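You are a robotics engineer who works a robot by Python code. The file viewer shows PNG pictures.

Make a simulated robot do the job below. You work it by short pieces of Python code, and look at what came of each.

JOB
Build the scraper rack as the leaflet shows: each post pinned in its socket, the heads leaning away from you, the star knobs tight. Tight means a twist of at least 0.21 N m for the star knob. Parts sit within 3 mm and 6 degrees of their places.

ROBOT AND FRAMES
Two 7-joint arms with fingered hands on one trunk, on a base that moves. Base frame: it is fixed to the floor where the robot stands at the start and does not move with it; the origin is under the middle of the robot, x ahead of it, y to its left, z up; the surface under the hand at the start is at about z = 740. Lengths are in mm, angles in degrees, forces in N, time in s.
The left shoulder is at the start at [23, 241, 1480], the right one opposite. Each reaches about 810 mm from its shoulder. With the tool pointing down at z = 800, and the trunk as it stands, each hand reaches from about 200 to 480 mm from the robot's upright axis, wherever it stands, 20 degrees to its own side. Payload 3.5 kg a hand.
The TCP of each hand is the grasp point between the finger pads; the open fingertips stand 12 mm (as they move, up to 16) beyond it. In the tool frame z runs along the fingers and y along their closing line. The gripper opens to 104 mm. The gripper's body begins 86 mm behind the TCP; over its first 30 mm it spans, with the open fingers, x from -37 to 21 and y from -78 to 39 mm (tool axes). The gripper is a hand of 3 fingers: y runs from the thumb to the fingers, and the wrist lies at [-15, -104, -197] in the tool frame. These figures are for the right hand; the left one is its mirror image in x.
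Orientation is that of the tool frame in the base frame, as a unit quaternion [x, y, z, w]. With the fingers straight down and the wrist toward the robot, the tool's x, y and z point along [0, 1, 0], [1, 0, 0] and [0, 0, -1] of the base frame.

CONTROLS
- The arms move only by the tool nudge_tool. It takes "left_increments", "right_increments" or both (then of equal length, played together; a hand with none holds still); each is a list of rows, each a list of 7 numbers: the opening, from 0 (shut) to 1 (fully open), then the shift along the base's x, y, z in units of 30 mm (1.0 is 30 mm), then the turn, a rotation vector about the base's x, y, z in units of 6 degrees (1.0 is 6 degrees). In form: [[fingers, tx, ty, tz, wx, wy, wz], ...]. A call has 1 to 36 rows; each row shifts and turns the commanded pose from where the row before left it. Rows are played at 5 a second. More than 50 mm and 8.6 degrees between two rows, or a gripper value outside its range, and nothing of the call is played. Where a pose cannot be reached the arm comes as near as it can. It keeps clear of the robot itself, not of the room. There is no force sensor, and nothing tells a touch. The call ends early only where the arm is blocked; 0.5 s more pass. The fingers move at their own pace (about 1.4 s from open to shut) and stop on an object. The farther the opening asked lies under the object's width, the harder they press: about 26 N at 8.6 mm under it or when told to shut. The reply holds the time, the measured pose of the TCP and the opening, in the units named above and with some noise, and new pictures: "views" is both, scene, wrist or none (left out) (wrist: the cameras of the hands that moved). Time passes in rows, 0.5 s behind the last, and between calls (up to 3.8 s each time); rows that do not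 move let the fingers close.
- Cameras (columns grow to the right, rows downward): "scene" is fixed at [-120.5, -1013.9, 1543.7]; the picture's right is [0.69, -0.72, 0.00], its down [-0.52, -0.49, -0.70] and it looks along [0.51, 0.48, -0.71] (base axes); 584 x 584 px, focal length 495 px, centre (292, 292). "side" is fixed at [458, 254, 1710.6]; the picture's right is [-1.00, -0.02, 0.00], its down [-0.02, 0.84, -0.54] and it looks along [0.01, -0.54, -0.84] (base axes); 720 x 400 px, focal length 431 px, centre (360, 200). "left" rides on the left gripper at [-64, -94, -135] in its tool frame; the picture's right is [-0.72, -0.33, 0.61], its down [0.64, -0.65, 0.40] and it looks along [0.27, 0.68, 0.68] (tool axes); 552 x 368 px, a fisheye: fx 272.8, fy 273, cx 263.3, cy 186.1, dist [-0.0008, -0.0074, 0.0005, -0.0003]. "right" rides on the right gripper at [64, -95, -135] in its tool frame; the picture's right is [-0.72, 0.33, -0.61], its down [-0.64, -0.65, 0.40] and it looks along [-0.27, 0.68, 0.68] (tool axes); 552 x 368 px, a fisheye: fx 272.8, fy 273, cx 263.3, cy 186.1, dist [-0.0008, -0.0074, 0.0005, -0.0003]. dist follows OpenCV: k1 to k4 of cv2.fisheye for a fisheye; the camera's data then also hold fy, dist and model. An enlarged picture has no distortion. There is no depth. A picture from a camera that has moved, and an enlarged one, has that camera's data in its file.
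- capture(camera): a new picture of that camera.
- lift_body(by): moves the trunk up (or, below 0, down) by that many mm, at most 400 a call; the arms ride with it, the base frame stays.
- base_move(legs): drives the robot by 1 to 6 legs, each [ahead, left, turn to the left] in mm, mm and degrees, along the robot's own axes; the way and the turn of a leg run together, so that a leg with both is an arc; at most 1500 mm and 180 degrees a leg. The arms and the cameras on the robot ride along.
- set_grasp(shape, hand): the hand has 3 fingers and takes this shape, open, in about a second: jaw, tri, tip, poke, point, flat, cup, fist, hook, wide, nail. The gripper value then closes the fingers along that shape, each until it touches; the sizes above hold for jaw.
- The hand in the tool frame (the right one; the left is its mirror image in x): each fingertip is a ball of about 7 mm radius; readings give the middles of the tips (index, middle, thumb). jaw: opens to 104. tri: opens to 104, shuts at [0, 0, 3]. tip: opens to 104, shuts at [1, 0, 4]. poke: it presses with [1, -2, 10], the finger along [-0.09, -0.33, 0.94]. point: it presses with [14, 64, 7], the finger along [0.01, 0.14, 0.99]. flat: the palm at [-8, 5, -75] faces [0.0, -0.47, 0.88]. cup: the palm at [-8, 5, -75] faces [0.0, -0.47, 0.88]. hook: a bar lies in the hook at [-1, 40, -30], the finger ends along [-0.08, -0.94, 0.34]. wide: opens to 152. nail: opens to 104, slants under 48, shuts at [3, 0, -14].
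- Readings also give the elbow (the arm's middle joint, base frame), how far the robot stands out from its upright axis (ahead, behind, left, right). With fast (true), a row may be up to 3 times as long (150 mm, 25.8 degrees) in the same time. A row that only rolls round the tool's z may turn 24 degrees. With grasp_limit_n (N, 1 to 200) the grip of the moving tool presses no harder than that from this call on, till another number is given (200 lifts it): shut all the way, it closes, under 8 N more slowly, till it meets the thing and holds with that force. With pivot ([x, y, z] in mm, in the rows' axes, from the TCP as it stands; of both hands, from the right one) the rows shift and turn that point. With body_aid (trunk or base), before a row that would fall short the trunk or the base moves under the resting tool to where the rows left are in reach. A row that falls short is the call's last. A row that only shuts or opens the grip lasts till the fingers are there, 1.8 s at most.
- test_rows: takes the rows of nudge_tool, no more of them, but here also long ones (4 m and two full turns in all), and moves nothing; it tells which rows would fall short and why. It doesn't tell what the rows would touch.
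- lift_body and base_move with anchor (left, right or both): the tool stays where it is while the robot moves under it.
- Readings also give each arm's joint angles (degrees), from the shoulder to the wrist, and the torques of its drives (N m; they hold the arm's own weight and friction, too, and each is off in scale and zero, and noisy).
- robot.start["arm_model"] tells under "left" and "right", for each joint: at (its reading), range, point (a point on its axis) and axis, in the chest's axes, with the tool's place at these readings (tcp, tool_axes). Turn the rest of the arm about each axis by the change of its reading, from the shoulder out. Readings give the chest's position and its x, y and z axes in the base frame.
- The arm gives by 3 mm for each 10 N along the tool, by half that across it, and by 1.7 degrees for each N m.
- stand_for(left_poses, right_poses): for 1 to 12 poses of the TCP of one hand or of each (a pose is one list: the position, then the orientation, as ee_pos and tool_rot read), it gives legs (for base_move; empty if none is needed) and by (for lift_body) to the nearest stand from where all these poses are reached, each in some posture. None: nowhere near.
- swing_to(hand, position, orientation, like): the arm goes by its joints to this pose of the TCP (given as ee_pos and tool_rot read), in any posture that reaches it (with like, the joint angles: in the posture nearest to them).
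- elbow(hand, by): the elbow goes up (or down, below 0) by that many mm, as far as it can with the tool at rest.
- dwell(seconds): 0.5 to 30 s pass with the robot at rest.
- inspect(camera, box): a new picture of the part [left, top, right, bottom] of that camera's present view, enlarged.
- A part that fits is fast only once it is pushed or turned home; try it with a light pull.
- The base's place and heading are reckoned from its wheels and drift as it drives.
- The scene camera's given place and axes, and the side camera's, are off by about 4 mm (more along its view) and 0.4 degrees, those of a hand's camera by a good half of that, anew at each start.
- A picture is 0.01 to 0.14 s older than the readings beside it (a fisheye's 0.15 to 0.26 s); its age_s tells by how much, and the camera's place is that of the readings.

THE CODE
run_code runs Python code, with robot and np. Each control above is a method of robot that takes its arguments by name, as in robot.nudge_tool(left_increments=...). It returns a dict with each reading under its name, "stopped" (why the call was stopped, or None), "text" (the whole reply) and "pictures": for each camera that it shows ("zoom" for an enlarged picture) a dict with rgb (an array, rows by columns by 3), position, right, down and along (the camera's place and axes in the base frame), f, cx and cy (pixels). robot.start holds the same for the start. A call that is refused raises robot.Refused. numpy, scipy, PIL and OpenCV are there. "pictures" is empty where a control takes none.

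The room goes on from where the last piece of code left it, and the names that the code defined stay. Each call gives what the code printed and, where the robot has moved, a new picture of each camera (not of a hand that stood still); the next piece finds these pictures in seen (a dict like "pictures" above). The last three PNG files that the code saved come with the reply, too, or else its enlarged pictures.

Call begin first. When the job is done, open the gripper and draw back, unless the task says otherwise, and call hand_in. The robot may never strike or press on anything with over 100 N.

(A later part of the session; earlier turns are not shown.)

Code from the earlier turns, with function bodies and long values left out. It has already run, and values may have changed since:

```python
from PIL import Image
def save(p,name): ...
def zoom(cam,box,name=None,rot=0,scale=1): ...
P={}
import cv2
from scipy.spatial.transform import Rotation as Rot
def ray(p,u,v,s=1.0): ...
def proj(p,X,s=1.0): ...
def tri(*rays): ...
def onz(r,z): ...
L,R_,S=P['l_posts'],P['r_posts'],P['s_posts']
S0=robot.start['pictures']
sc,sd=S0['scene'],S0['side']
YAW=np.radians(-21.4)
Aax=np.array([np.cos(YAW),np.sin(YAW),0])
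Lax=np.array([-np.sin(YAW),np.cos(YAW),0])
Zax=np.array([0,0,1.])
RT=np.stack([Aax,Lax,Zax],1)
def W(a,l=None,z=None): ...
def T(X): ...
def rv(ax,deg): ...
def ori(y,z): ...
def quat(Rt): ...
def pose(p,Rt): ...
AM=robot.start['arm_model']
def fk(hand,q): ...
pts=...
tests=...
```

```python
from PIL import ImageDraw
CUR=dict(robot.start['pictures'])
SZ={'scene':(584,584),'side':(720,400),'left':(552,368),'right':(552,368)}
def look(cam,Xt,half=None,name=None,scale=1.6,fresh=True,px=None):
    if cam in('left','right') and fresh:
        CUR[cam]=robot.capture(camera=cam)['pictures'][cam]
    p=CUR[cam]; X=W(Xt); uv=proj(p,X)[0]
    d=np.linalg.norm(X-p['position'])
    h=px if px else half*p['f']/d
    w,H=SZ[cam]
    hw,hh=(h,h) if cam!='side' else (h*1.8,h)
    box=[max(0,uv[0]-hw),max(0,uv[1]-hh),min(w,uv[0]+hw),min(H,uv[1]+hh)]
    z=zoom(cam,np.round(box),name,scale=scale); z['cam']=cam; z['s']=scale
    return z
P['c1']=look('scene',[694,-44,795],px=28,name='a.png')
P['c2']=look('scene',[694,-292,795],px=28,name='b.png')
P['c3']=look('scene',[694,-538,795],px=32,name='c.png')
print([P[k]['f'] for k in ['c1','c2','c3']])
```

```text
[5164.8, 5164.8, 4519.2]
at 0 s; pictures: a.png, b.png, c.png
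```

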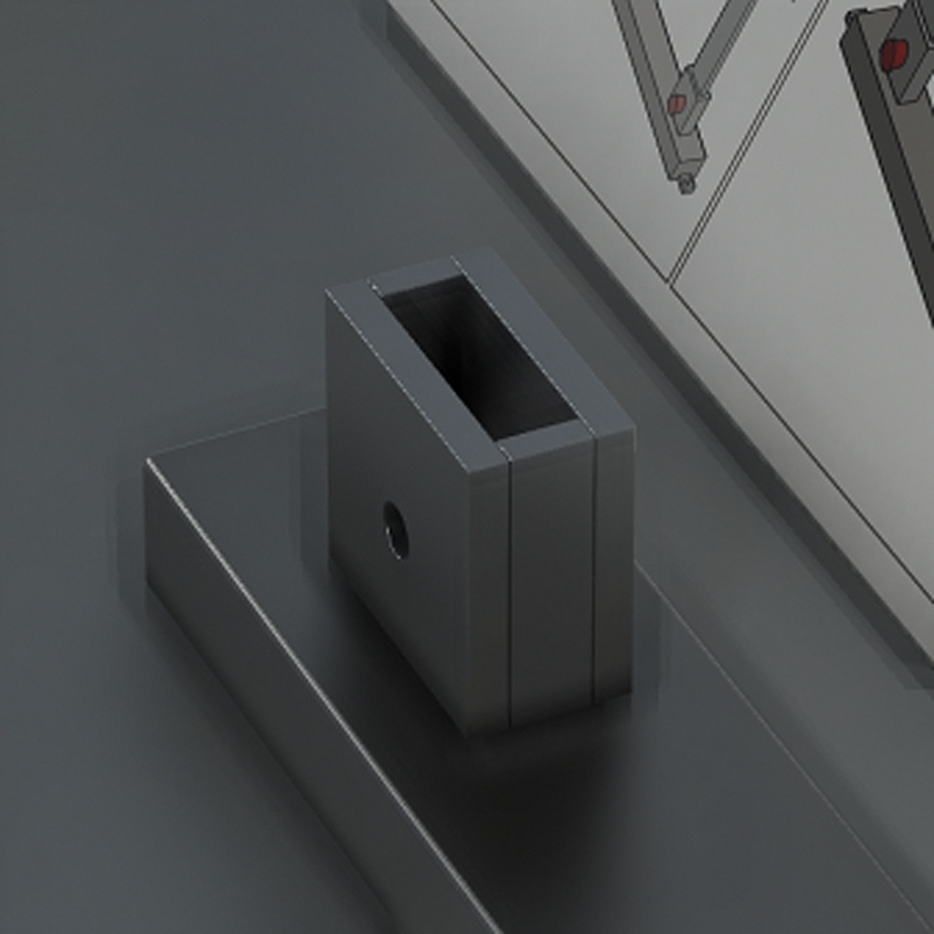

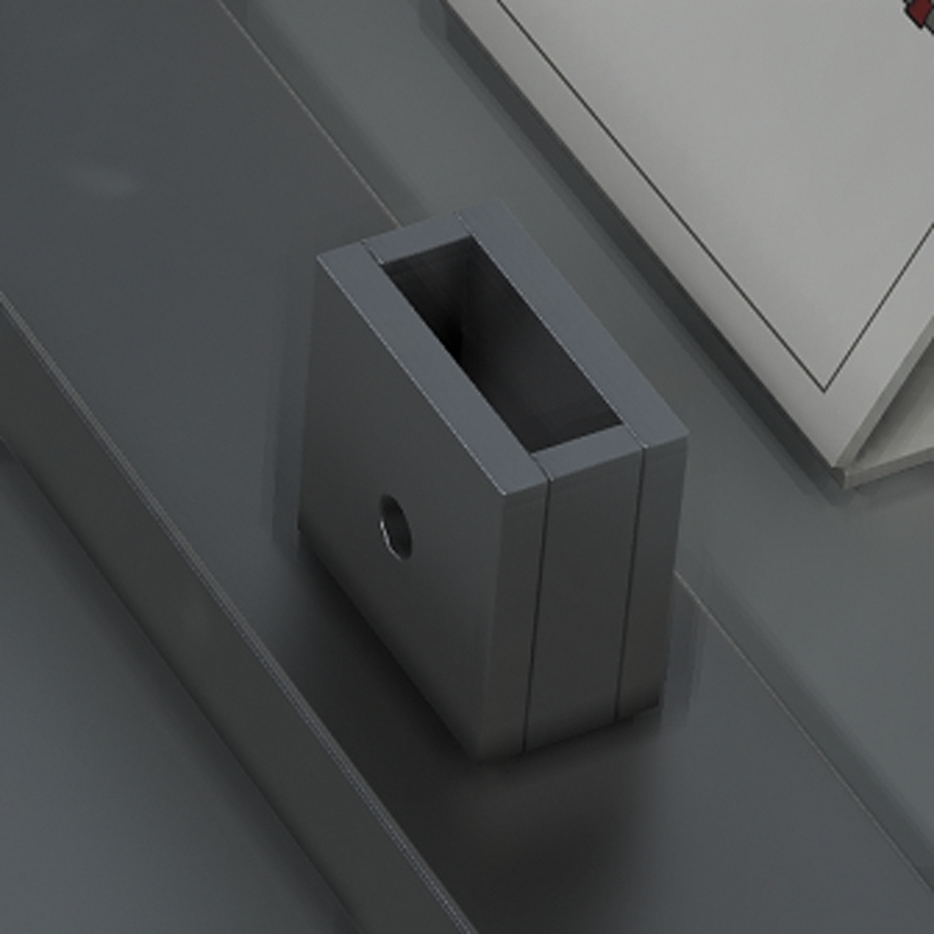

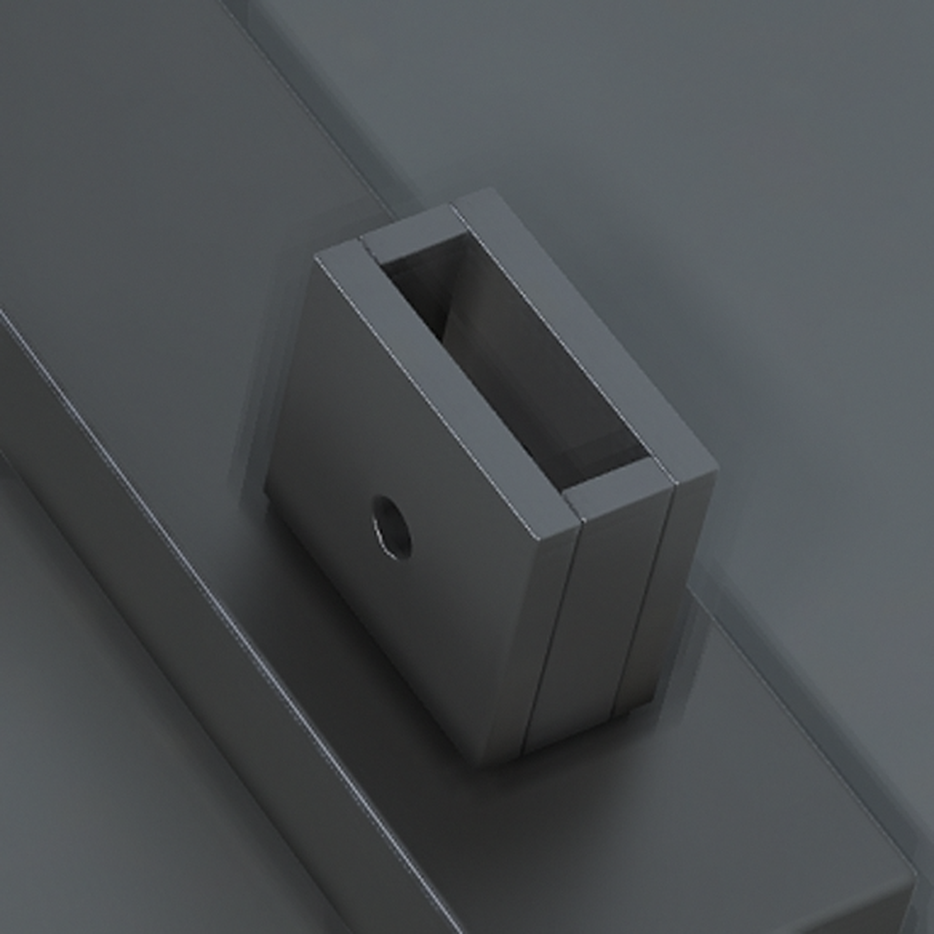

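```python
P['d1']=look('side',[694,-44,795],px=22,name='a.png',scale=2)
P['d2']=look('side',[694,-292,795],px=20,name='b.png',scale=2)
P['d3']=look('side',[694,-538,795],px=18,name='c.png',scale=2)
print([P[k]['f'] for k in ['d1','d2','d3']])
```

```text
[3922.1, 4314.3, 4793.7]
at 0 s; pictures: a.png, b.png, c.png
```

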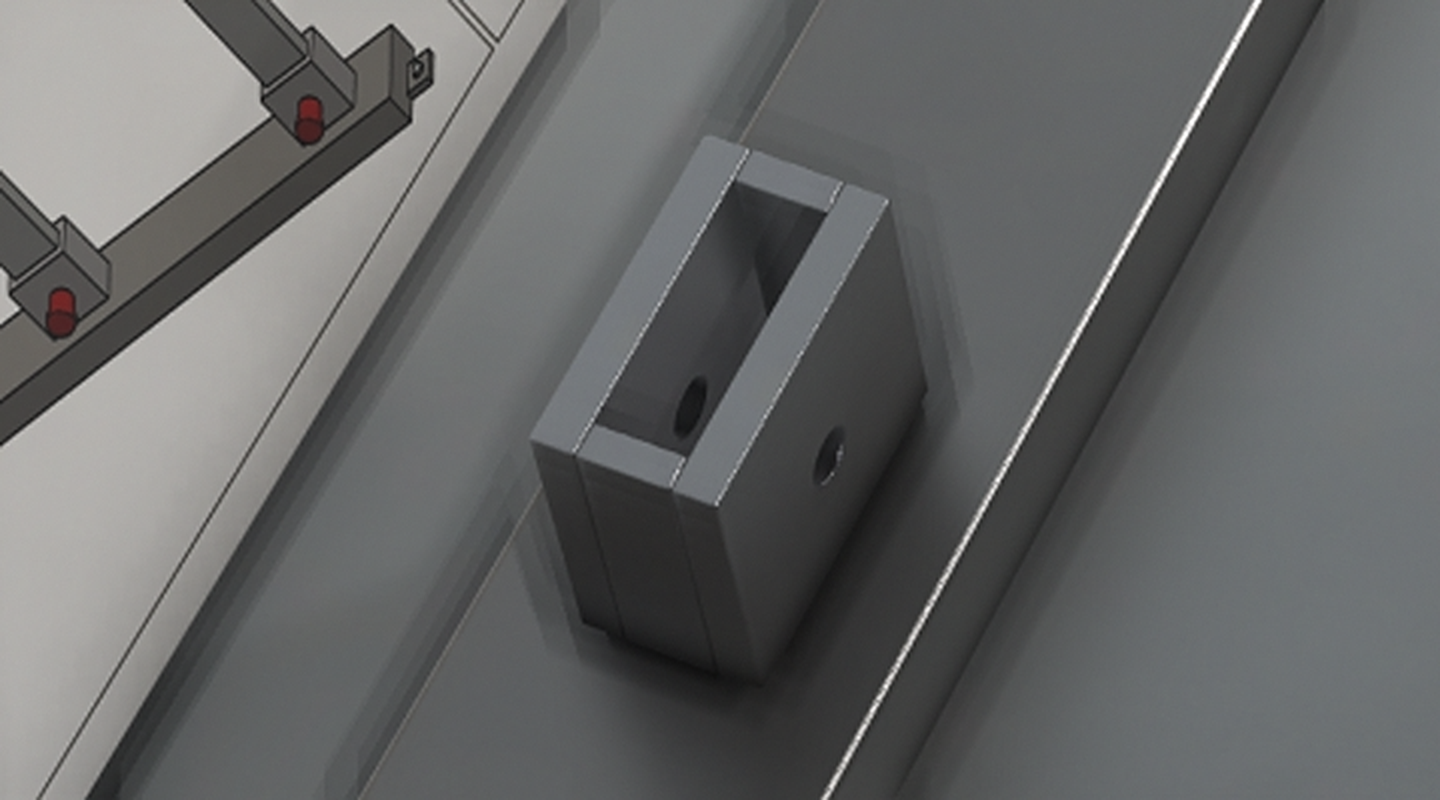

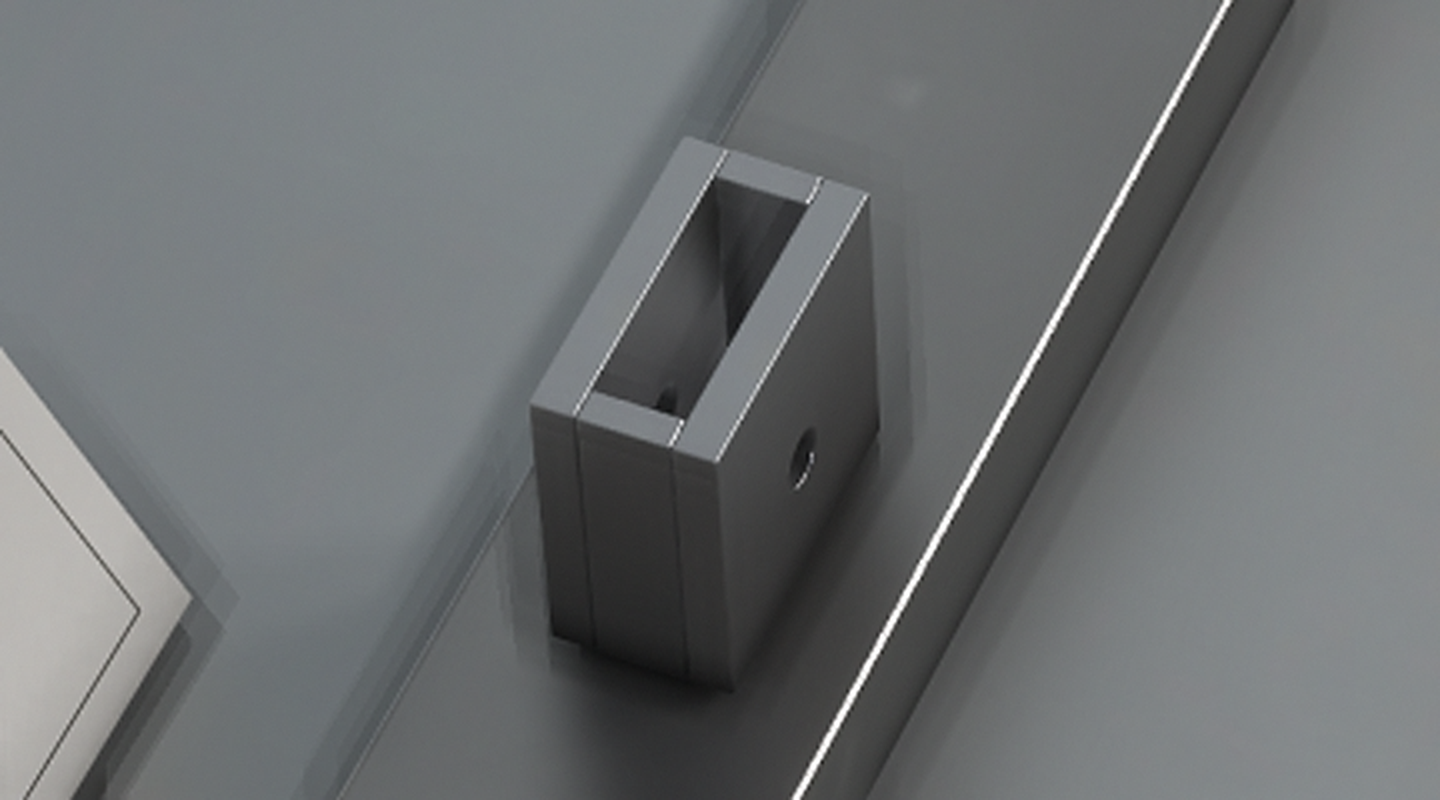

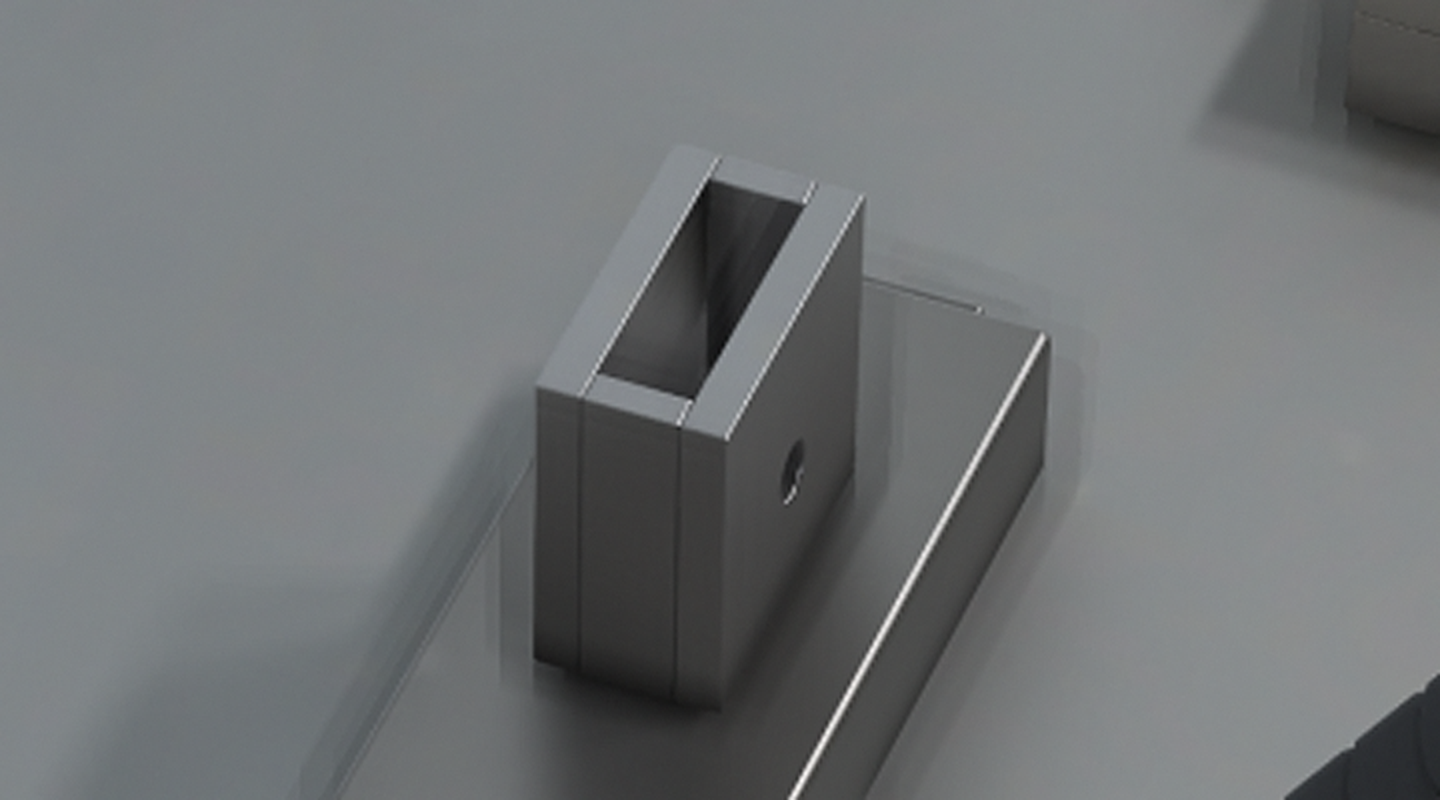

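```python
names=['oFL','oBL','oFR','oBR','iFL','iBL','iFR','iBR','hole']
OB=[]  # (picture, point name, uv)
def addobs(p,d,pre=''):
    for k,uv in d.items(): OB.append((p,pre+k,np.array(uv,float)))
px={'c1':[(327,291),(490,244),(470,474),(635,427),(381,297),(466,273),(497,442),(580,419),(396,530)],
'c2':[(318,257),(499,199),(503,494),(688,436),(381,264),(472,236),(531,453),(624,424),(396,526)],
'c3':[(315,257),(490,186),(539,541),(718,468),(381,265),(469,230),(563,492),(652,456),(392,527)],
'd1':[(717,506),(531,440),(889,200),(708,134),(688,457),(594,424),(828,213),(735,179),(829,455)],
'd2':[(718,463),(531,404),(868,194),(686,135),(686,420),(592,391),(808,206),(715,176),(803,457)],
'd3':[(727,440),(537,385),(864,196),(678,143),(693,400),(597,373),(805,206),(711,179),(793,470)]}
for k,v in px.items(): addobs(P[k],dict(zip(names,v)),'s'+k[1])
for i in '123':
    for j,n in enumerate(names):
        X,e=tri(ray(P['c'+i],*px['c'+i][j],1.6),ray(P['d'+i],*px['d'+i][j],2)); print(i,n,T(X),e)
P['cp']=look('scene',[440,110,765],px=48,name='a.png')
P['dp']=look('side',[380,75,765],px=33,name='b.png',scale=2)
P['dp2']=look('side',[570,75,765],px=33,name='c.png',scale=2)
```

```text
1 oFL [681.3 -18.8 815.1] [2.1 2.1]
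1 oBL [708.8 -18.3 815.3] [2.3 2.3]
1 oFR [681.5 -70.4 814.9] [1.9 1.9]
1 oBR [708.9 -70.4 815.2] [1.8 1.8]
1 iFL [688.1 -23.9 815.3] [2. 2.]
1 iBL [702.2 -23.7 815.3] [2.2 2.2]
1 iFR [688.3 -65.3 815.2] [2. 2.]
1 iBR [702.2 -65.3 815.3] [1.8 1.8]
1 hole [681.1 -44.6 787.8] [1.9 1.9]
2 oFL [ 682.1 -265.6  815.2] [1.2 1.2]
2 oBL [ 709.8 -265.4  815.2] [1.2 1.2]
2 oFR [ 682.4 -317.   815.3] [0.9 0.9]
2 oBR [ 709.8 -317.3  815.2] [0.7 0.7]
2 iFL [ 689.1 -270.6  815.5] [1.1 1.1]
2 iBL [ 703.  -270.6  815.3] [1.1 1.1]
2 iFR [ 689.2 -311.8  815.5] [1. 1.]
2 iBR [ 703.2 -311.9  815.4] [0.9 0.9]
2 hole [ 682.1 -291.4  788. ] [1. 1.]
3 oFL [ 683.3 -512.3  815. ] [0.2 0.2]
3 oBL [ 710.7 -512.   815.4] [0.2 0.2]
3 oFR [ 683.6 -563.9  814.9] [0.1 0.1]
3 oBR [ 711.  -563.8  815.1] [0. 0.]
3 iFL [ 690.2 -517.3  815.4] [0.2 0.2]
3 iBL [ 704.  -517.2  815.4] [0.1 0.1]
3 iFR [ 690.5 -558.8  815.2] [0.3 0.3]
3 iBR [ 704.2 -558.7  815.3] [0.1 0.1]
3 hole [ 683.2 -538.   787.8] [0.1 0.1]
at 0 s; pictures: a.png, b.png, c.png
```

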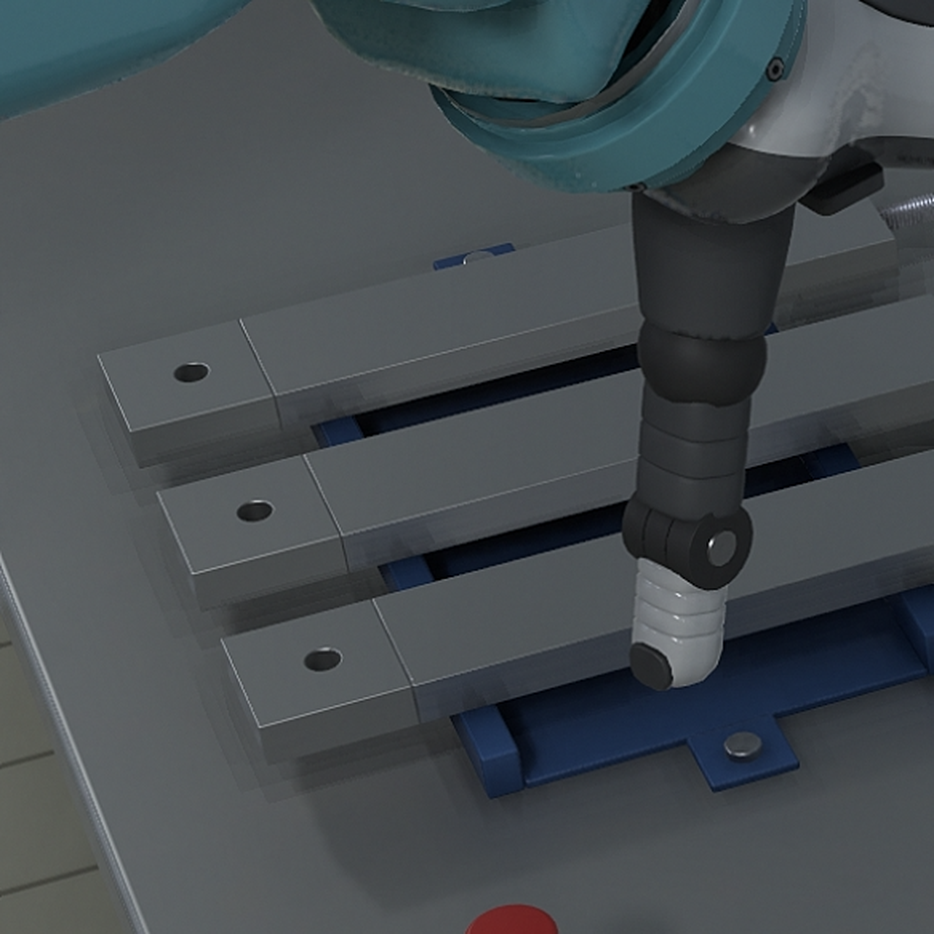

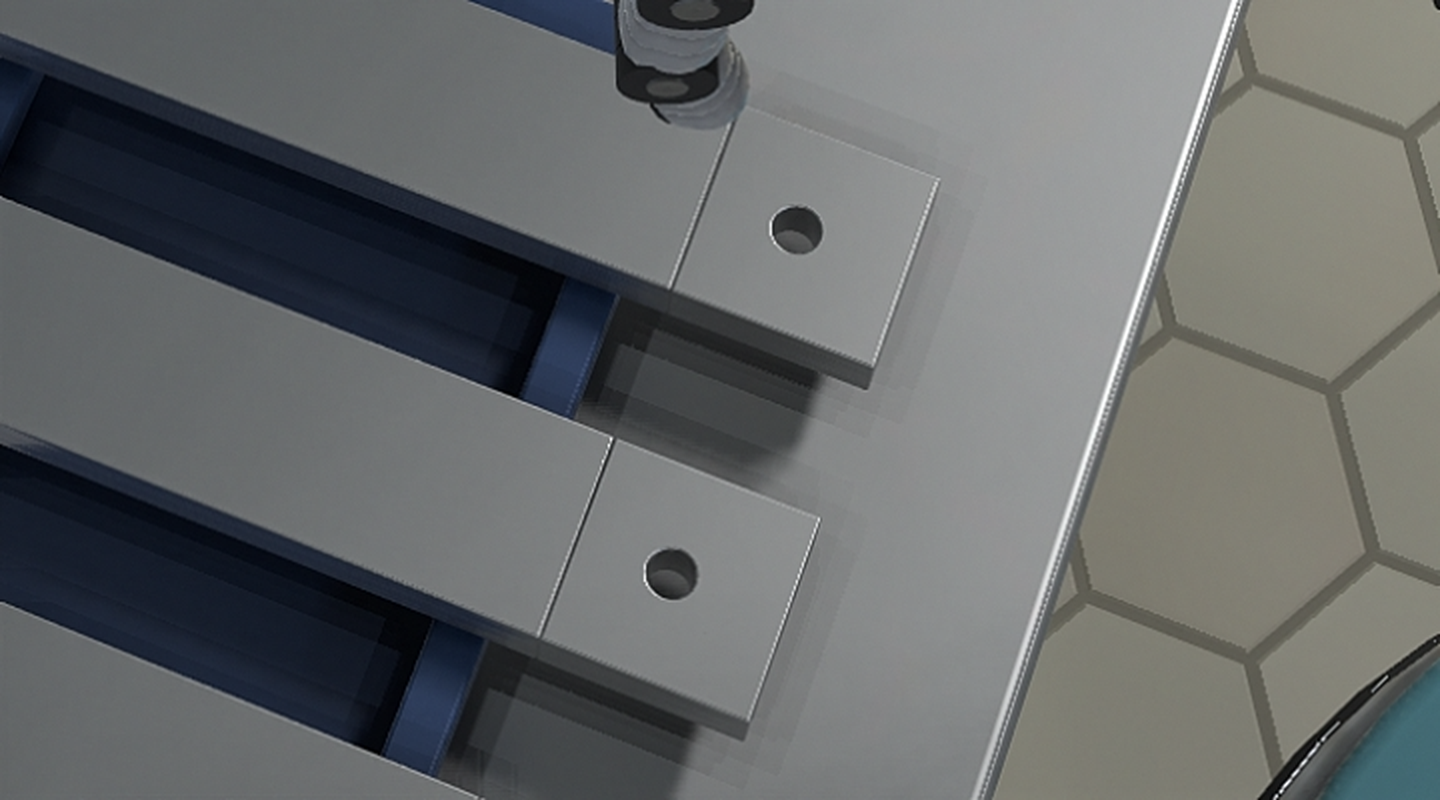

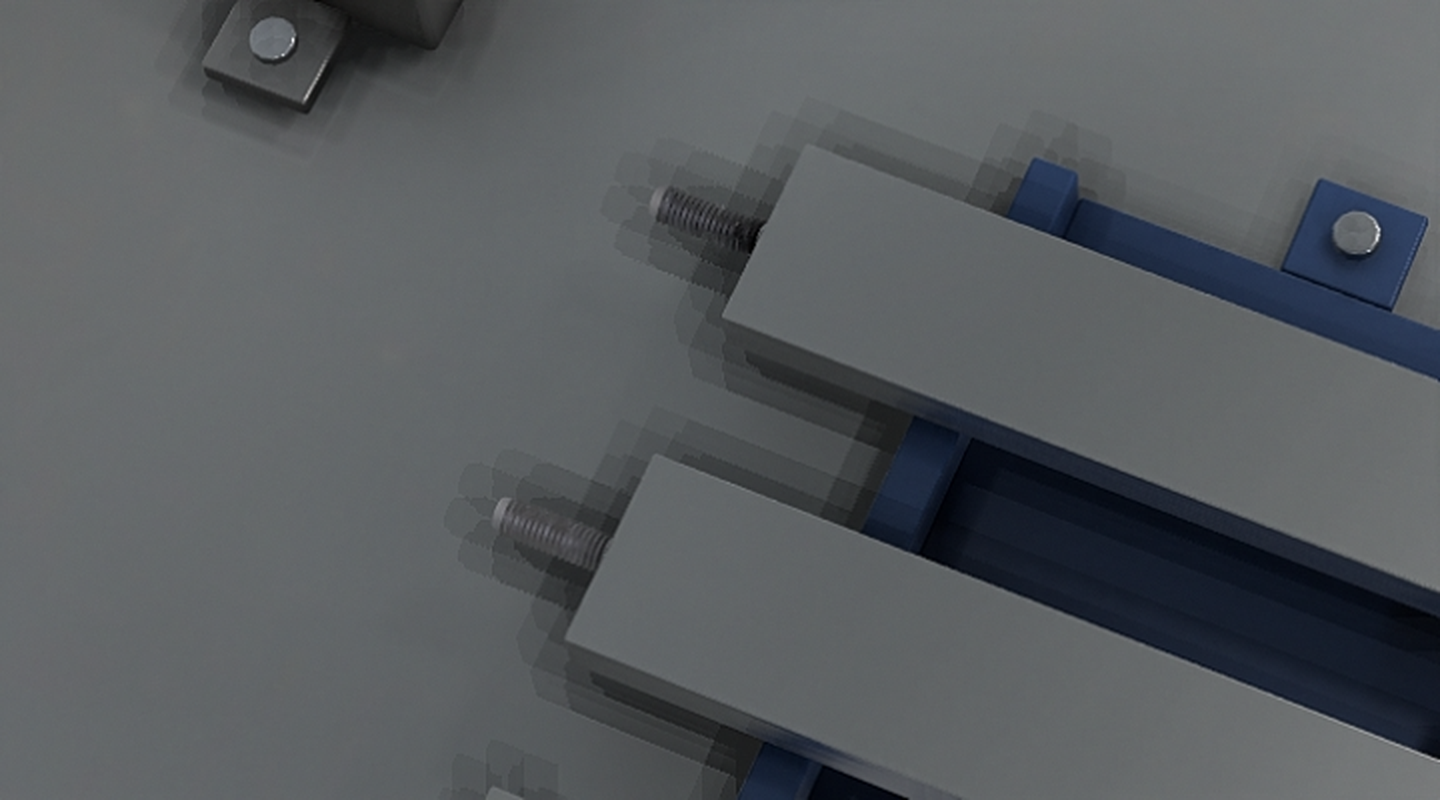

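```python
addobs(P['cp'],{'Ahole':(322,659),'Bhole':(254,511),'Chole':(191,372),'Abr':(259,727),'Abl':(221,639),'Bbr':(191,574),'Bbl':(157,493),'Cbr':(129,432),'Cbl':(97,355),'boltR':(743,744)},'p')
addobs(P['dp'],{'Ahole':(796,229),'Bhole':(671,573),'Abr':(940,179),'Abl':(874,367),'Bbr':(820,518),'Bbl':(749,722)},'p')
addobs(P['dp2'],{'boltR':(1356,234),'Atr':(809,143),'Atl':(722,316),'Btr':(658,454),'Btl':(565,638),'railboltL':(273,39)},'p')
cs=[robot.capture(camera='right') for i in range(6)]
print(cs[0]['text']); 
for c in cs: print(c['pictures']['right']['position'],c['pictures']['right']['along']*1000)
r=robot.lift_body(by=-200,anchor='both'); print(r['text'])
```

```text
taken
[ 241.1 -340.2 1127. ] [ 684.9 -268.7 -677.3]
[ 241.1 -340.2 1127. ] [ 684.9 -268.7 -677.3]
[ 241.1 -340.2 1127. ] [ 684.9 -268.7 -677.3]
[ 241.1 -340.2 1127. ] [ 684.9 -268.7 -677.3]
[ 241.1 -340.2 1127. ] [ 684.9 -268.7 -677.3]
[ 241.1 -340.2 1127. ] [ 684.9 -268.7 -677.3]
time_s: 1.5
left_ee_pos: [343.6, -48.0, 997.4]
left_tool_rot: [0.707, 0.707, 0.0, 0.0]
left_gripper_width: 103.8
left_shape: jaw
left_fingertips: [[-6.3, 57.9, 3.1], [10.3, 58.7, 3.5], [-0.8, -59.5, 1.9]]
left_joint angles: [10.9, -3.4, -56.7, 99.7, -24.2, -87.0, 54.5]
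left_joint torques: [5.98, -5.6, 0.48, 5.59, -0.42, 0.35, 0.05]
left_elbow: [92.2, 199.3, 1134.4]
left hand out of reach, approached as far as the arm can: row 1
right_ee_pos: [334.8, -404.9, 991.4]
right_tool_rot: [0.706, 0.708, 0.0, 0.001]
right_gripper_width: 103.7
right_shape: jaw
right_fingertips: [[5.6, 57.9, 3.2], [-10.5, 58.5, 4.0], [0.2, -59.4, 2.3]]
right_joint angles: [-26.5, 47.9, 6.3, 114.2, 34.0, -48.1, 18.6]
right_joint torques: [2.55, 7.63, 5.05, 3.25, -0.05, 0.63, -0.02]
right_elbow: [-40.5, -465.2, 1238.8]
trunk travel left (down, up): [-521.0, 233.0]
robot x, y, heading: [-0.3, -0.3, 0.1]
stands out: [419.0, 240.0, 302.0, 538.0]
chest position: [6.1, 0.0, 1429.9]
chest axes: [[0.9999, 0.0, -0.0169], [0.0, 1.0, -0.0001], [0.0169, 0.0001, 0.9999]]
at 1 s; pictures: scene, side
```

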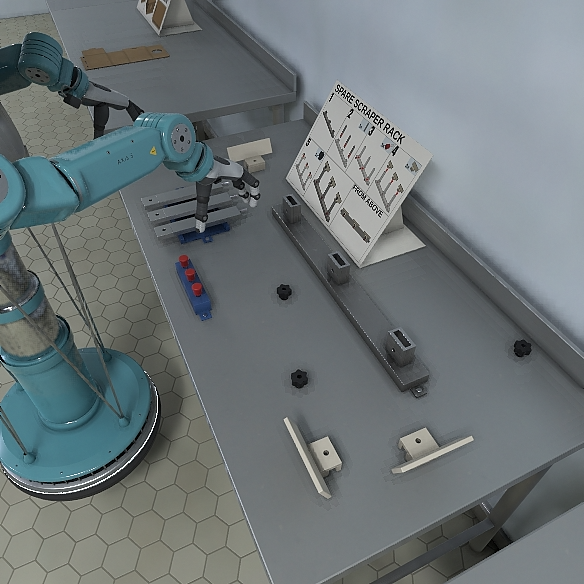

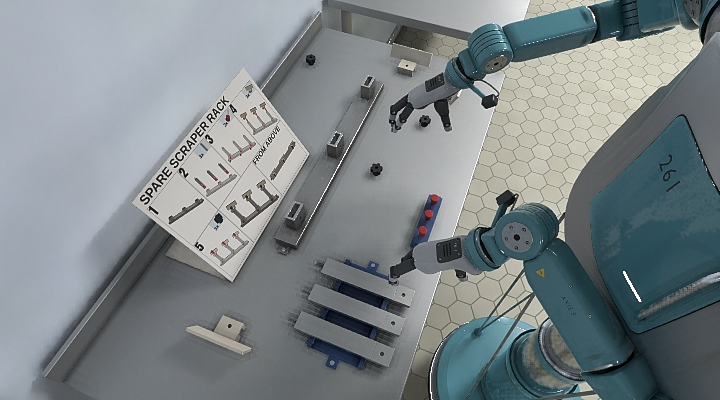

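```python
ST=r
GR={'left':1.0,'right':1.0}
CMD={}
def meas(hand,r=None):
    r=r or ST
    return T(r[hand+'_ee_pos']), RT.T@Rot.from_quat(r[hand+'_tool_rot']).as_matrix()
def upd(r):
    global ST
    if 'right_ee_pos' in r: ST=r
    for k,v in r.get('pictures',{}).items():
        if k!='zoom': CUR[k]=v
    return r
def rows_to(p0,R0,p1,R1,g,mm=25,deg=7,n=None):
    dp=W(np.array(p1,float)-p0); w=W(Rot.from_matrix(R1@R0.T).as_rotvec())*180/np.pi
    n=n or max(1,int(np.ceil(max(np.linalg.norm(dp)/mm,np.linalg.norm(w)/deg))))
    return [[float(g)]+list(map(float,dp/n/30))+list(map(float,w/n/6))]*n
def rep(hand,r=None):
    r=r or ST; p,Rm=meas(hand,r)
    s=f"{hand} p={p} w={r[hand+'_gripper_width']} q={np.array(r[hand+'_joint angles'])} tq={r[hand+'_joint torques']}"
    if hand in CMD:
        s+=f" | err={p-CMD[hand][0]} rot={np.round(Rot.from_matrix(Rm@CMD[hand][1].T).as_rotvec()*180/np.pi,2).tolist()}"
    print(s)
    ex=[l for l in r['text'].split('\n') if not any(l.startswith(x) for x in ['time_s','left_','right_','trunk travel','robot x','stands out','chest '])]
    if ex or r['stopped']: print('   !!',r['stopped'],ex)
def sync(hand): CMD[hand]=meas(hand)
def path(hand,wps,g=None,mm=25,deg=7,test=False,quiet=False,**kw):
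    if hand not in CMD: sync(hand)
    p0,R0=CMD[hand]; g=GR[hand] if g is None else g
    rows=[]; 
    for p1,R1 in wps:
        p1=p0 if p1 is None else np.array(p1,float); R1=R0 if R1 is None else R1
        rows+=rows_to(p0,R0,p1,R1,g,mm,deg); p0,R0=p1,R1
    if test:
        print(len(rows),robot.test_rows(**{hand+'_increments':rows[:36]})['text']); return
    GR[hand]=g
    for i in range(0,len(rows),36):
        r=upd(robot.nudge_tool(**{hand+'_increments':rows[i:i+36]},**kw))
        if r['stopped'] or 'out of reach' in r['text'] or 'short' in r['text']:
            CMD[hand]=(p0,R0); rep(hand); sync(hand); raise RuntimeError('move ended early')
    CMD[hand]=(p0,R0)
    if not quiet: rep(hand)
    return r
def mv(hand,p=None,Rm=None,**kw): return path(hand,[(p,Rm)],**kw)
def rel(hand,d,**kw): return mv(hand,CMD[hand][0]+np.array(d,float),None,**kw)
sync('left');sync('right');rep('left');rep('right')
mv('left',T([330,330,1150]),None,test=True)
mv('right',T([400,-400,1100]),None,test=True)
```

```text
left p=[337.4  80.7 997.4] w=103.8 q=[ 10.9  -3.4 -56.7  99.7 -24.2 -87.   54.5] tq=[5.98, -5.6, 0.48, 5.59, -0.42, 0.35, 0.05] | err=[0. 0. 0.] rot=[0.0, 0.0, 0.0]
   !! None ['left hand out of reach, approached as far as the arm can: row 1']
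right p=[ 459.5 -254.8  991.4] w=103.7 q=[-26.5  47.9   6.3 114.2  34.  -48.1  18.6] tq=[2.55, 7.63, 5.05, 3.25, -0.05, 0.63, -0.02] | err=[0. 0. 0.] rot=[0.0, 0.0, 0.0]
   !! None ['left hand out of reach, approached as far as the arm can: row 1']
17 left hand would fall short: row 14, 16 (row 14: joint 4 at its end (1 is at the shoulder); short by 25.0 mm and 0.0 degrees; another posture of the arm reaches the last pose; with body_aid the robot looks for a place from which the rows are in reach)
left fingertips at the last pose, as now bent (base frame): [[388.0, 323.0, 1147.0], [389.0, 340.0, 1146.0], [271.0, 329.0, 1148.0]]
6 every row is in reach
right fingertips at the last pose, as now bent (base frame): [[459.0, -395.0, 1097.0], [460.0, -412.0, 1096.0], [342.0, -401.0, 1098.0]]
at 1 s; pictures: scene, side
```

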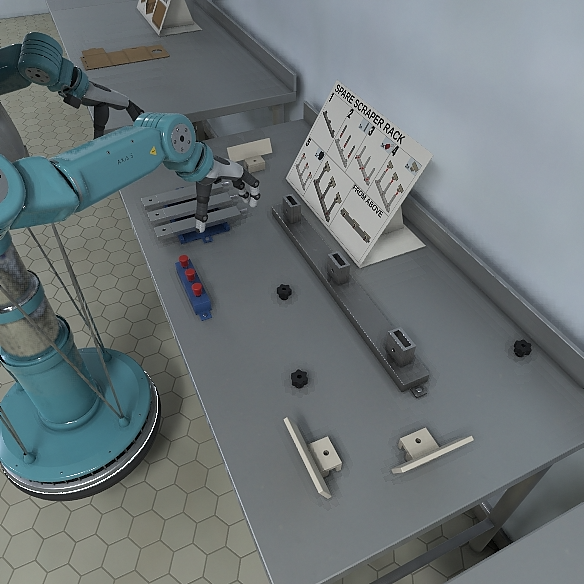

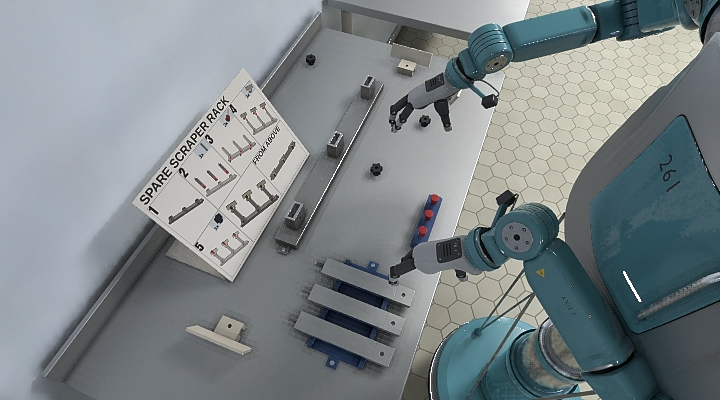

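```python
Rp=RT.T@ori([1,0,0.6],[0.6,0,-1])
mv('left',T([500,330,1170]),Rp,test=True)
mv('right',T([480,-380,1170]),Rp,test=True)
mv('left',T([500,330,1170]),Rp)
mv('right',T([480,-380,1170]),Rp)
r=upd(robot.lift_body(by=-200)); print(r['text']); sync('left');sync('right')
```

```text
18 every row is in reach
left fingertips at the last pose, as now bent (base frame): [[551.0, 324.0, 1197.0], [552.0, 341.0, 1197.0], [450.0, 330.0, 1138.0]]
10 every row is in reach
right fingertips at the last pose, as now bent (base frame): [[532.0, -374.0, 1197.0], [533.0, -391.0, 1197.0], [431.0, -380.0, 1138.0]]
left p=[ 345.8  490.3 1171.5] w=103.8 q=[  6.3  56.5 -16.6 122.    8.9 -47.   51.6] tq=[6.62, 7.47, 5.57, 3.65, -0.47, 0.67, 0.12] | err=[0.7 0.6 1.5] rot=[0.07, -0.01, -0.23]
   !! None ["left joints allow a turn about the tool's z of: [30.0, -270.0]"]
right p=[ 585.6 -179.7 1167.9] w=103.7 q=[ -6.4  44.1   8.  121.1  26.  -45.3  22.7] tq=[4.18, 8.49, 5.54, 3.51, -0.18, 0.82, 0.05] | err=[ 0.1 -1.  -2.1] rot=[-0.01, 0.23, 0.02]
   !! None ["right joints allow a turn about the tool's z of: [270.0, -30.0]"]
time_s: 10.8
left_ee_pos: [499.7, 329.6, 970.8]
left_tool_rot: [0.682, 0.681, 0.189, 0.188]
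left_gripper_width: 103.8
left_shape: jaw
left_fingertips: [[-6.3, 57.9, 3.1], [10.3, 58.7, 3.5], [-0.8, -59.5, 1.9]]
left_joint angles: [-0.6, 44.6, -0.3, 128.7, 13.5, -50.2, 34.8]
left_joint torques: [5.83, 6.72, 4.37, 4.4, -0.3, 0.71, 0.07]
left_elbow: [62.1, 447.7, 1009.1]
right_ee_pos: [480.5, -380.2, 970.2]
right_tool_rot: [0.681, 0.682, 0.189, 0.188]
right_gripper_width: 103.7
right_shape: jaw
right_fingertips: [[5.6, 57.9, 3.2], [-10.5, 58.5, 4.0], [0.2, -59.4, 2.3]]
right_joint angles: [-9.6, 42.2, 14.7, 127.3, 27.0, -45.5, 21.2]
right_joint torques: [4.0, 8.42, 5.58, 4.01, -0.03, 0.75, 0.07]
right_elbow: [29.2, -448.2, 1010.2]
trunk travel left (down, up): [-321.0, 433.0]
robot x, y, heading: [-0.3, -0.3, 0.1]
stands out: [561.0, 240.0, 528.0, 521.0]
chest position: [38.6, 0.4, 1227.0]
chest axes: [[0.9939, 0.0, -0.1106], [0.0, 1.0, 0.0], [0.1106, 0.0, 0.9939]]
at 11 s; pictures: scene, right, left, side
```

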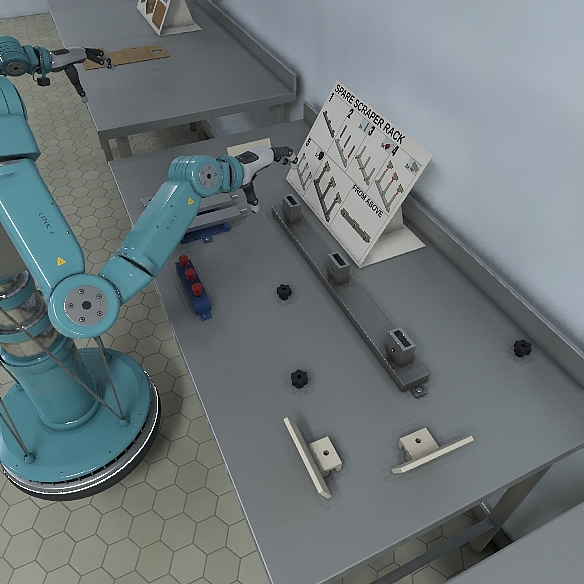

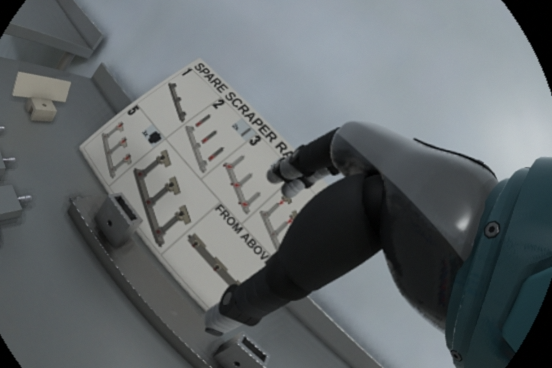

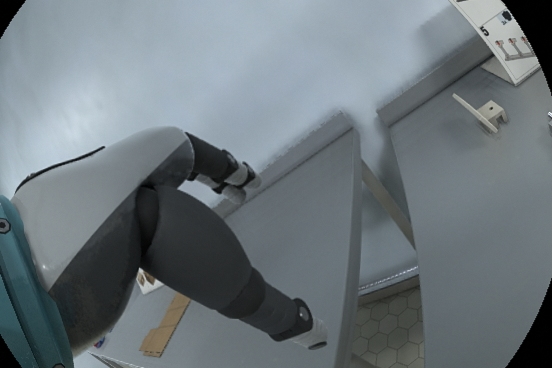

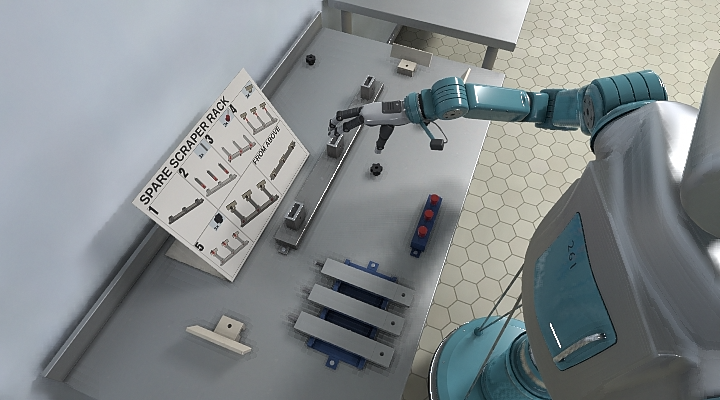

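```python
import time
_rep=rep
def rep(hand,r=None):
    r=r or ST; p,Rm=meas(hand,r)
    s=f"{hand} p={p} w={r[hand+'_gripper_width']} q={np.round(r[hand+'_joint angles']).astype(int).tolist()} tq={r[hand+'_joint torques']} zc={r['chest position'][2]}"
    if hand in CMD:
        s+=f" | err={p-CMD[hand][0]} rot={np.round(Rot.from_matrix(Rm@CMD[hand][1].T).as_rotvec()*180/np.pi,2).tolist()}"
    print(s)
    ex=[l for l in r['text'].split('\n') if not any(l.startswith(x) for x in ['time_s','left_','right_','trunk travel','robot x','stands out','chest ']) and 'allow a turn' not in l]
    if ex or r['stopped']: print('   !!',r['stopped'],ex)
def box_of(cam,Xs,pad=4):
    uv=proj(CUR[cam],np.array([W(x) for x in Xs])); w,H=SZ[cam]
    return [max(0,uv[:,0].min()-pad),max(0,uv[:,1].min()-pad),min(w,uv[:,0].max()+pad),min(H,uv[:,1].max()+pad)]
def lookbox(cam,Xs,name=None,scale=1.6,pad=4):
    if cam in('left','right'): CUR[cam]=robot.capture(camera=cam)['pictures'][cam]
    z=zoom(cam,np.round(box_of(cam,Xs,pad)),name,scale=scale); z['cam']=cam; z['s']=scale
    if cam in('left','right'): z['tool']=meas(cam); z['stand']=STAND
    return z
STAND=0
LO=T([773.6,-137.5,742]); LU=T([623.8,-528.3,742])-LO; LV=(T([916.1,-191.2,1000])+T([756,-585.4,1002]))/2-(LO+LU/2)
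print(LO,LU,LV,np.linalg.norm(LU),np.linalg.norm(LV))
eu=LU/np.linalg.norm(LU); ev=LV-eu*(eu@LV); ev/=np.linalg.norm(ev)
def leafpt(u,v): return LO+np.multiply.outer(u,eu)+np.multiply.outer(v,ev)
LC=[leafpt(u,v) for u in(0,210,420) for v in (0,150,300)]
RES=2.0
uu,vv=np.meshgrid(np.arange(-10,430,1/RES),np.arange(310,-10,-1/RES))
LG=leafpt(uu.ravel(),vv.ravel())@RT.T
def gray(p): return np.asarray(p['rgb']).astype(np.float32).mean(2)
def rect(p,G=None):
    G=LG if G is None else G
    uv=proj(p,G).astype(np.float32)
    return cv2.remap(gray(p),uv[:,0].reshape(uu.shape),uv[:,1].reshape(uu.shape),cv2.INTER_CUBIC,borderValue=0)
P['leaf_c']=lookbox('scene',LC); P['leaf_d']=lookbox('side',LC); P['leaf_r0']=lookbox('right',LC)
Image.fromarray(np.clip(np.vstack([np.hstack([rect(P['leaf_c']),rect(P['leaf_d'])]),np.hstack([rect(P['leaf_r0'])]*2)]),0,255).astype('uint8')).resize((1320,960)).save('a.png')
```

```text
[770.4 154.2 742. ] [   3.1 -418.5    0. ] [148.1  -1.5 259. ] 418.52679723047595 298.35412264622715
at 11 s; pictures: a.png
```

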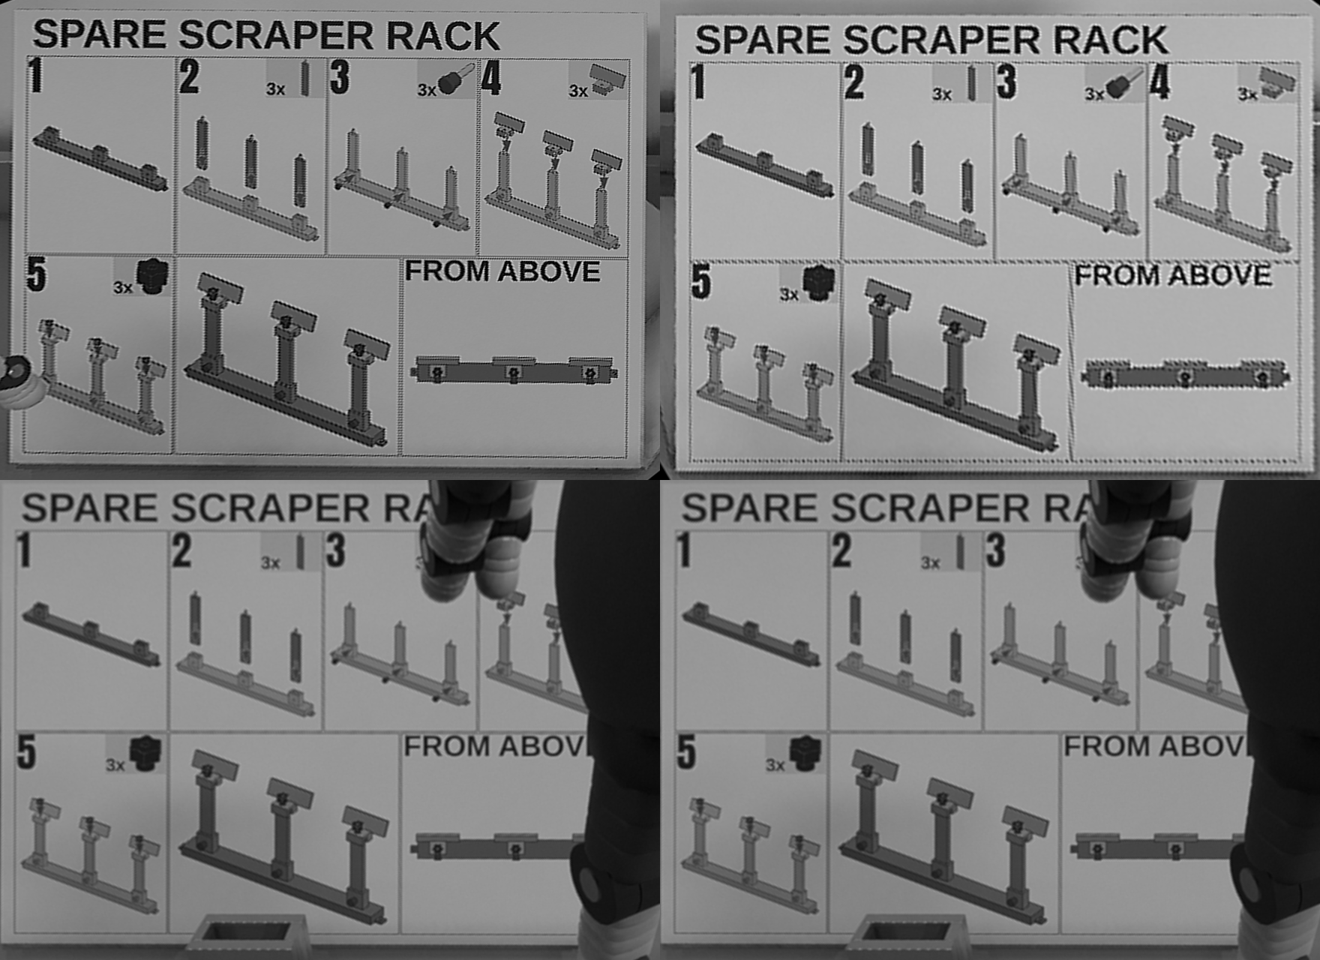

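```python
views=[([560,-120,960],ori([1,0.3,0],[0,0,-1])),
([560,-200,960],ori([1,1,0],[0.2,0,-1])),
([590,-250,950],ori([0,1,0],[1,0,-1])),
([620,-300,950],ori([0,1,0],[1,0,-0.1])),
([640,-150,930],ori([0,1,0],[1,0,-0.1])),
([620,-100,960],ori([0.5,1,-0.5],[1,-0.5,-0.5])),
([560,-100,1000],ori([0.3,1,0.3],[1,-0.3,-0.6])),
([560,-300,1020],ori([1,1,0.5],[0.7,0.2,-1]))]
LV_=[P['leaf_r0']]
for p_,R_ in views:
    mv('right',p_,R_,views='none')
    upd(robot.dwell(seconds=0.5))
    z=lookbox('right',LC); LV_.append(z)
    for i,l in ((1,-44),(2,-291)):
        uv=proj(CUR['right'],W(695,l,800))[0]
        if 30<uv[0]<520 and 20<uv[1]<350:
            z['sock%d'%i]=look('right',[695,l,800],half=50,fresh=False)
ims=[cv2.resize(rect(z),(440,320),interpolation=cv2.INTER_AREA) for z in LV_]
Image.fromarray(np.clip(np.vstack([np.hstack(ims[i:i+3]) for i in (0,3,6)]),0,255).astype('uint8')).save('a.png')
```

```text
right p=[ 559.7 -120.7  960.8] w=103.8 q=[25, 42, -10, 122, 32, -92, 32] tq=[6.85, 6.72, 5.43, 3.03, -0.11, 0.61, -0.01] zc=1227.2 | err=[-0.3 -0.7  0.8] rot=[-0.15, -0.05, -0.08]
right p=[ 560.7 -201.   961.3] w=103.8 q=[-2, 57, 14, 121, 60, -64, -7] tq=[4.11, 10.01, 6.37, 2.26, 0.17, 0.74, -0.02] zc=1227.4 | err=[ 0.7 -1.   1.3] rot=[-0.17, -0.01, -0.31]
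right p=[ 589.  -250.9  949.9] w=103.8 q=[-19, 59, 25, 112, 85, -44, -86] tq=[3.73, 10.46, 6.41, 2.3, 0.28, 0.61, 0.1] zc=1227.4 | err=[-1.  -0.9 -0.1] rot=[0.13, 0.04, 0.0]
right p=[ 618.7 -299.8  949.4] w=103.8 q=[-12, 28, 34, 98, 109, -42, -161] tq=[2.83, 9.08, 4.95, 4.39, 0.71, 0.22, 0.02] zc=1227.4 | err=[-1.3  0.2 -0.6] rot=[0.28, -0.14, 0.18]
right p=[ 640.1 -150.3  929.7] w=103.8 q=[-3, 24, 11, 104, 83, -23, -144] tq=[4.1, 6.36, 3.91, 5.21, 0.47, 0.39, -0.01] zc=1225.5 | err=[ 0.1 -0.3 -0.3] rot=[0.28, -0.21, 0.01]
right p=[ 618.8 -100.7  959.5] w=103.8 q=[15, 7, 0, 121, -1, -73, -83] tq=[6.58, 1.26, 1.47, 4.66, -0.03, 0.76, 0.0] zc=1225.6 | err=[-1.2 -0.7 -0.5] rot=[-0.04, 0.0, -0.02]
right p=[ 559.4 -100.9 1001.1] w=103.8 q=[0, 13, 1, 138, 3, -57, -49] tq=[4.17, 2.27, 2.03, 4.37, -0.11, 0.88, 0.0] zc=1226.0 | err=[-0.6 -0.9  1.1] rot=[0.18, -0.35, -0.23]
right p=[ 560.8 -300.6 1020.5] w=103.8 q=[-14, 35, 50, 119, 80, -60, -47] tq=[2.0, 9.47, 4.37, 3.13, 0.52, 0.63, 0.08] zc=1226.0 | err=[ 0.8 -0.6  0.5] rot=[0.21, 0.13, -0.04]
at 28 s; pictures: scene, right, side, a.png
```

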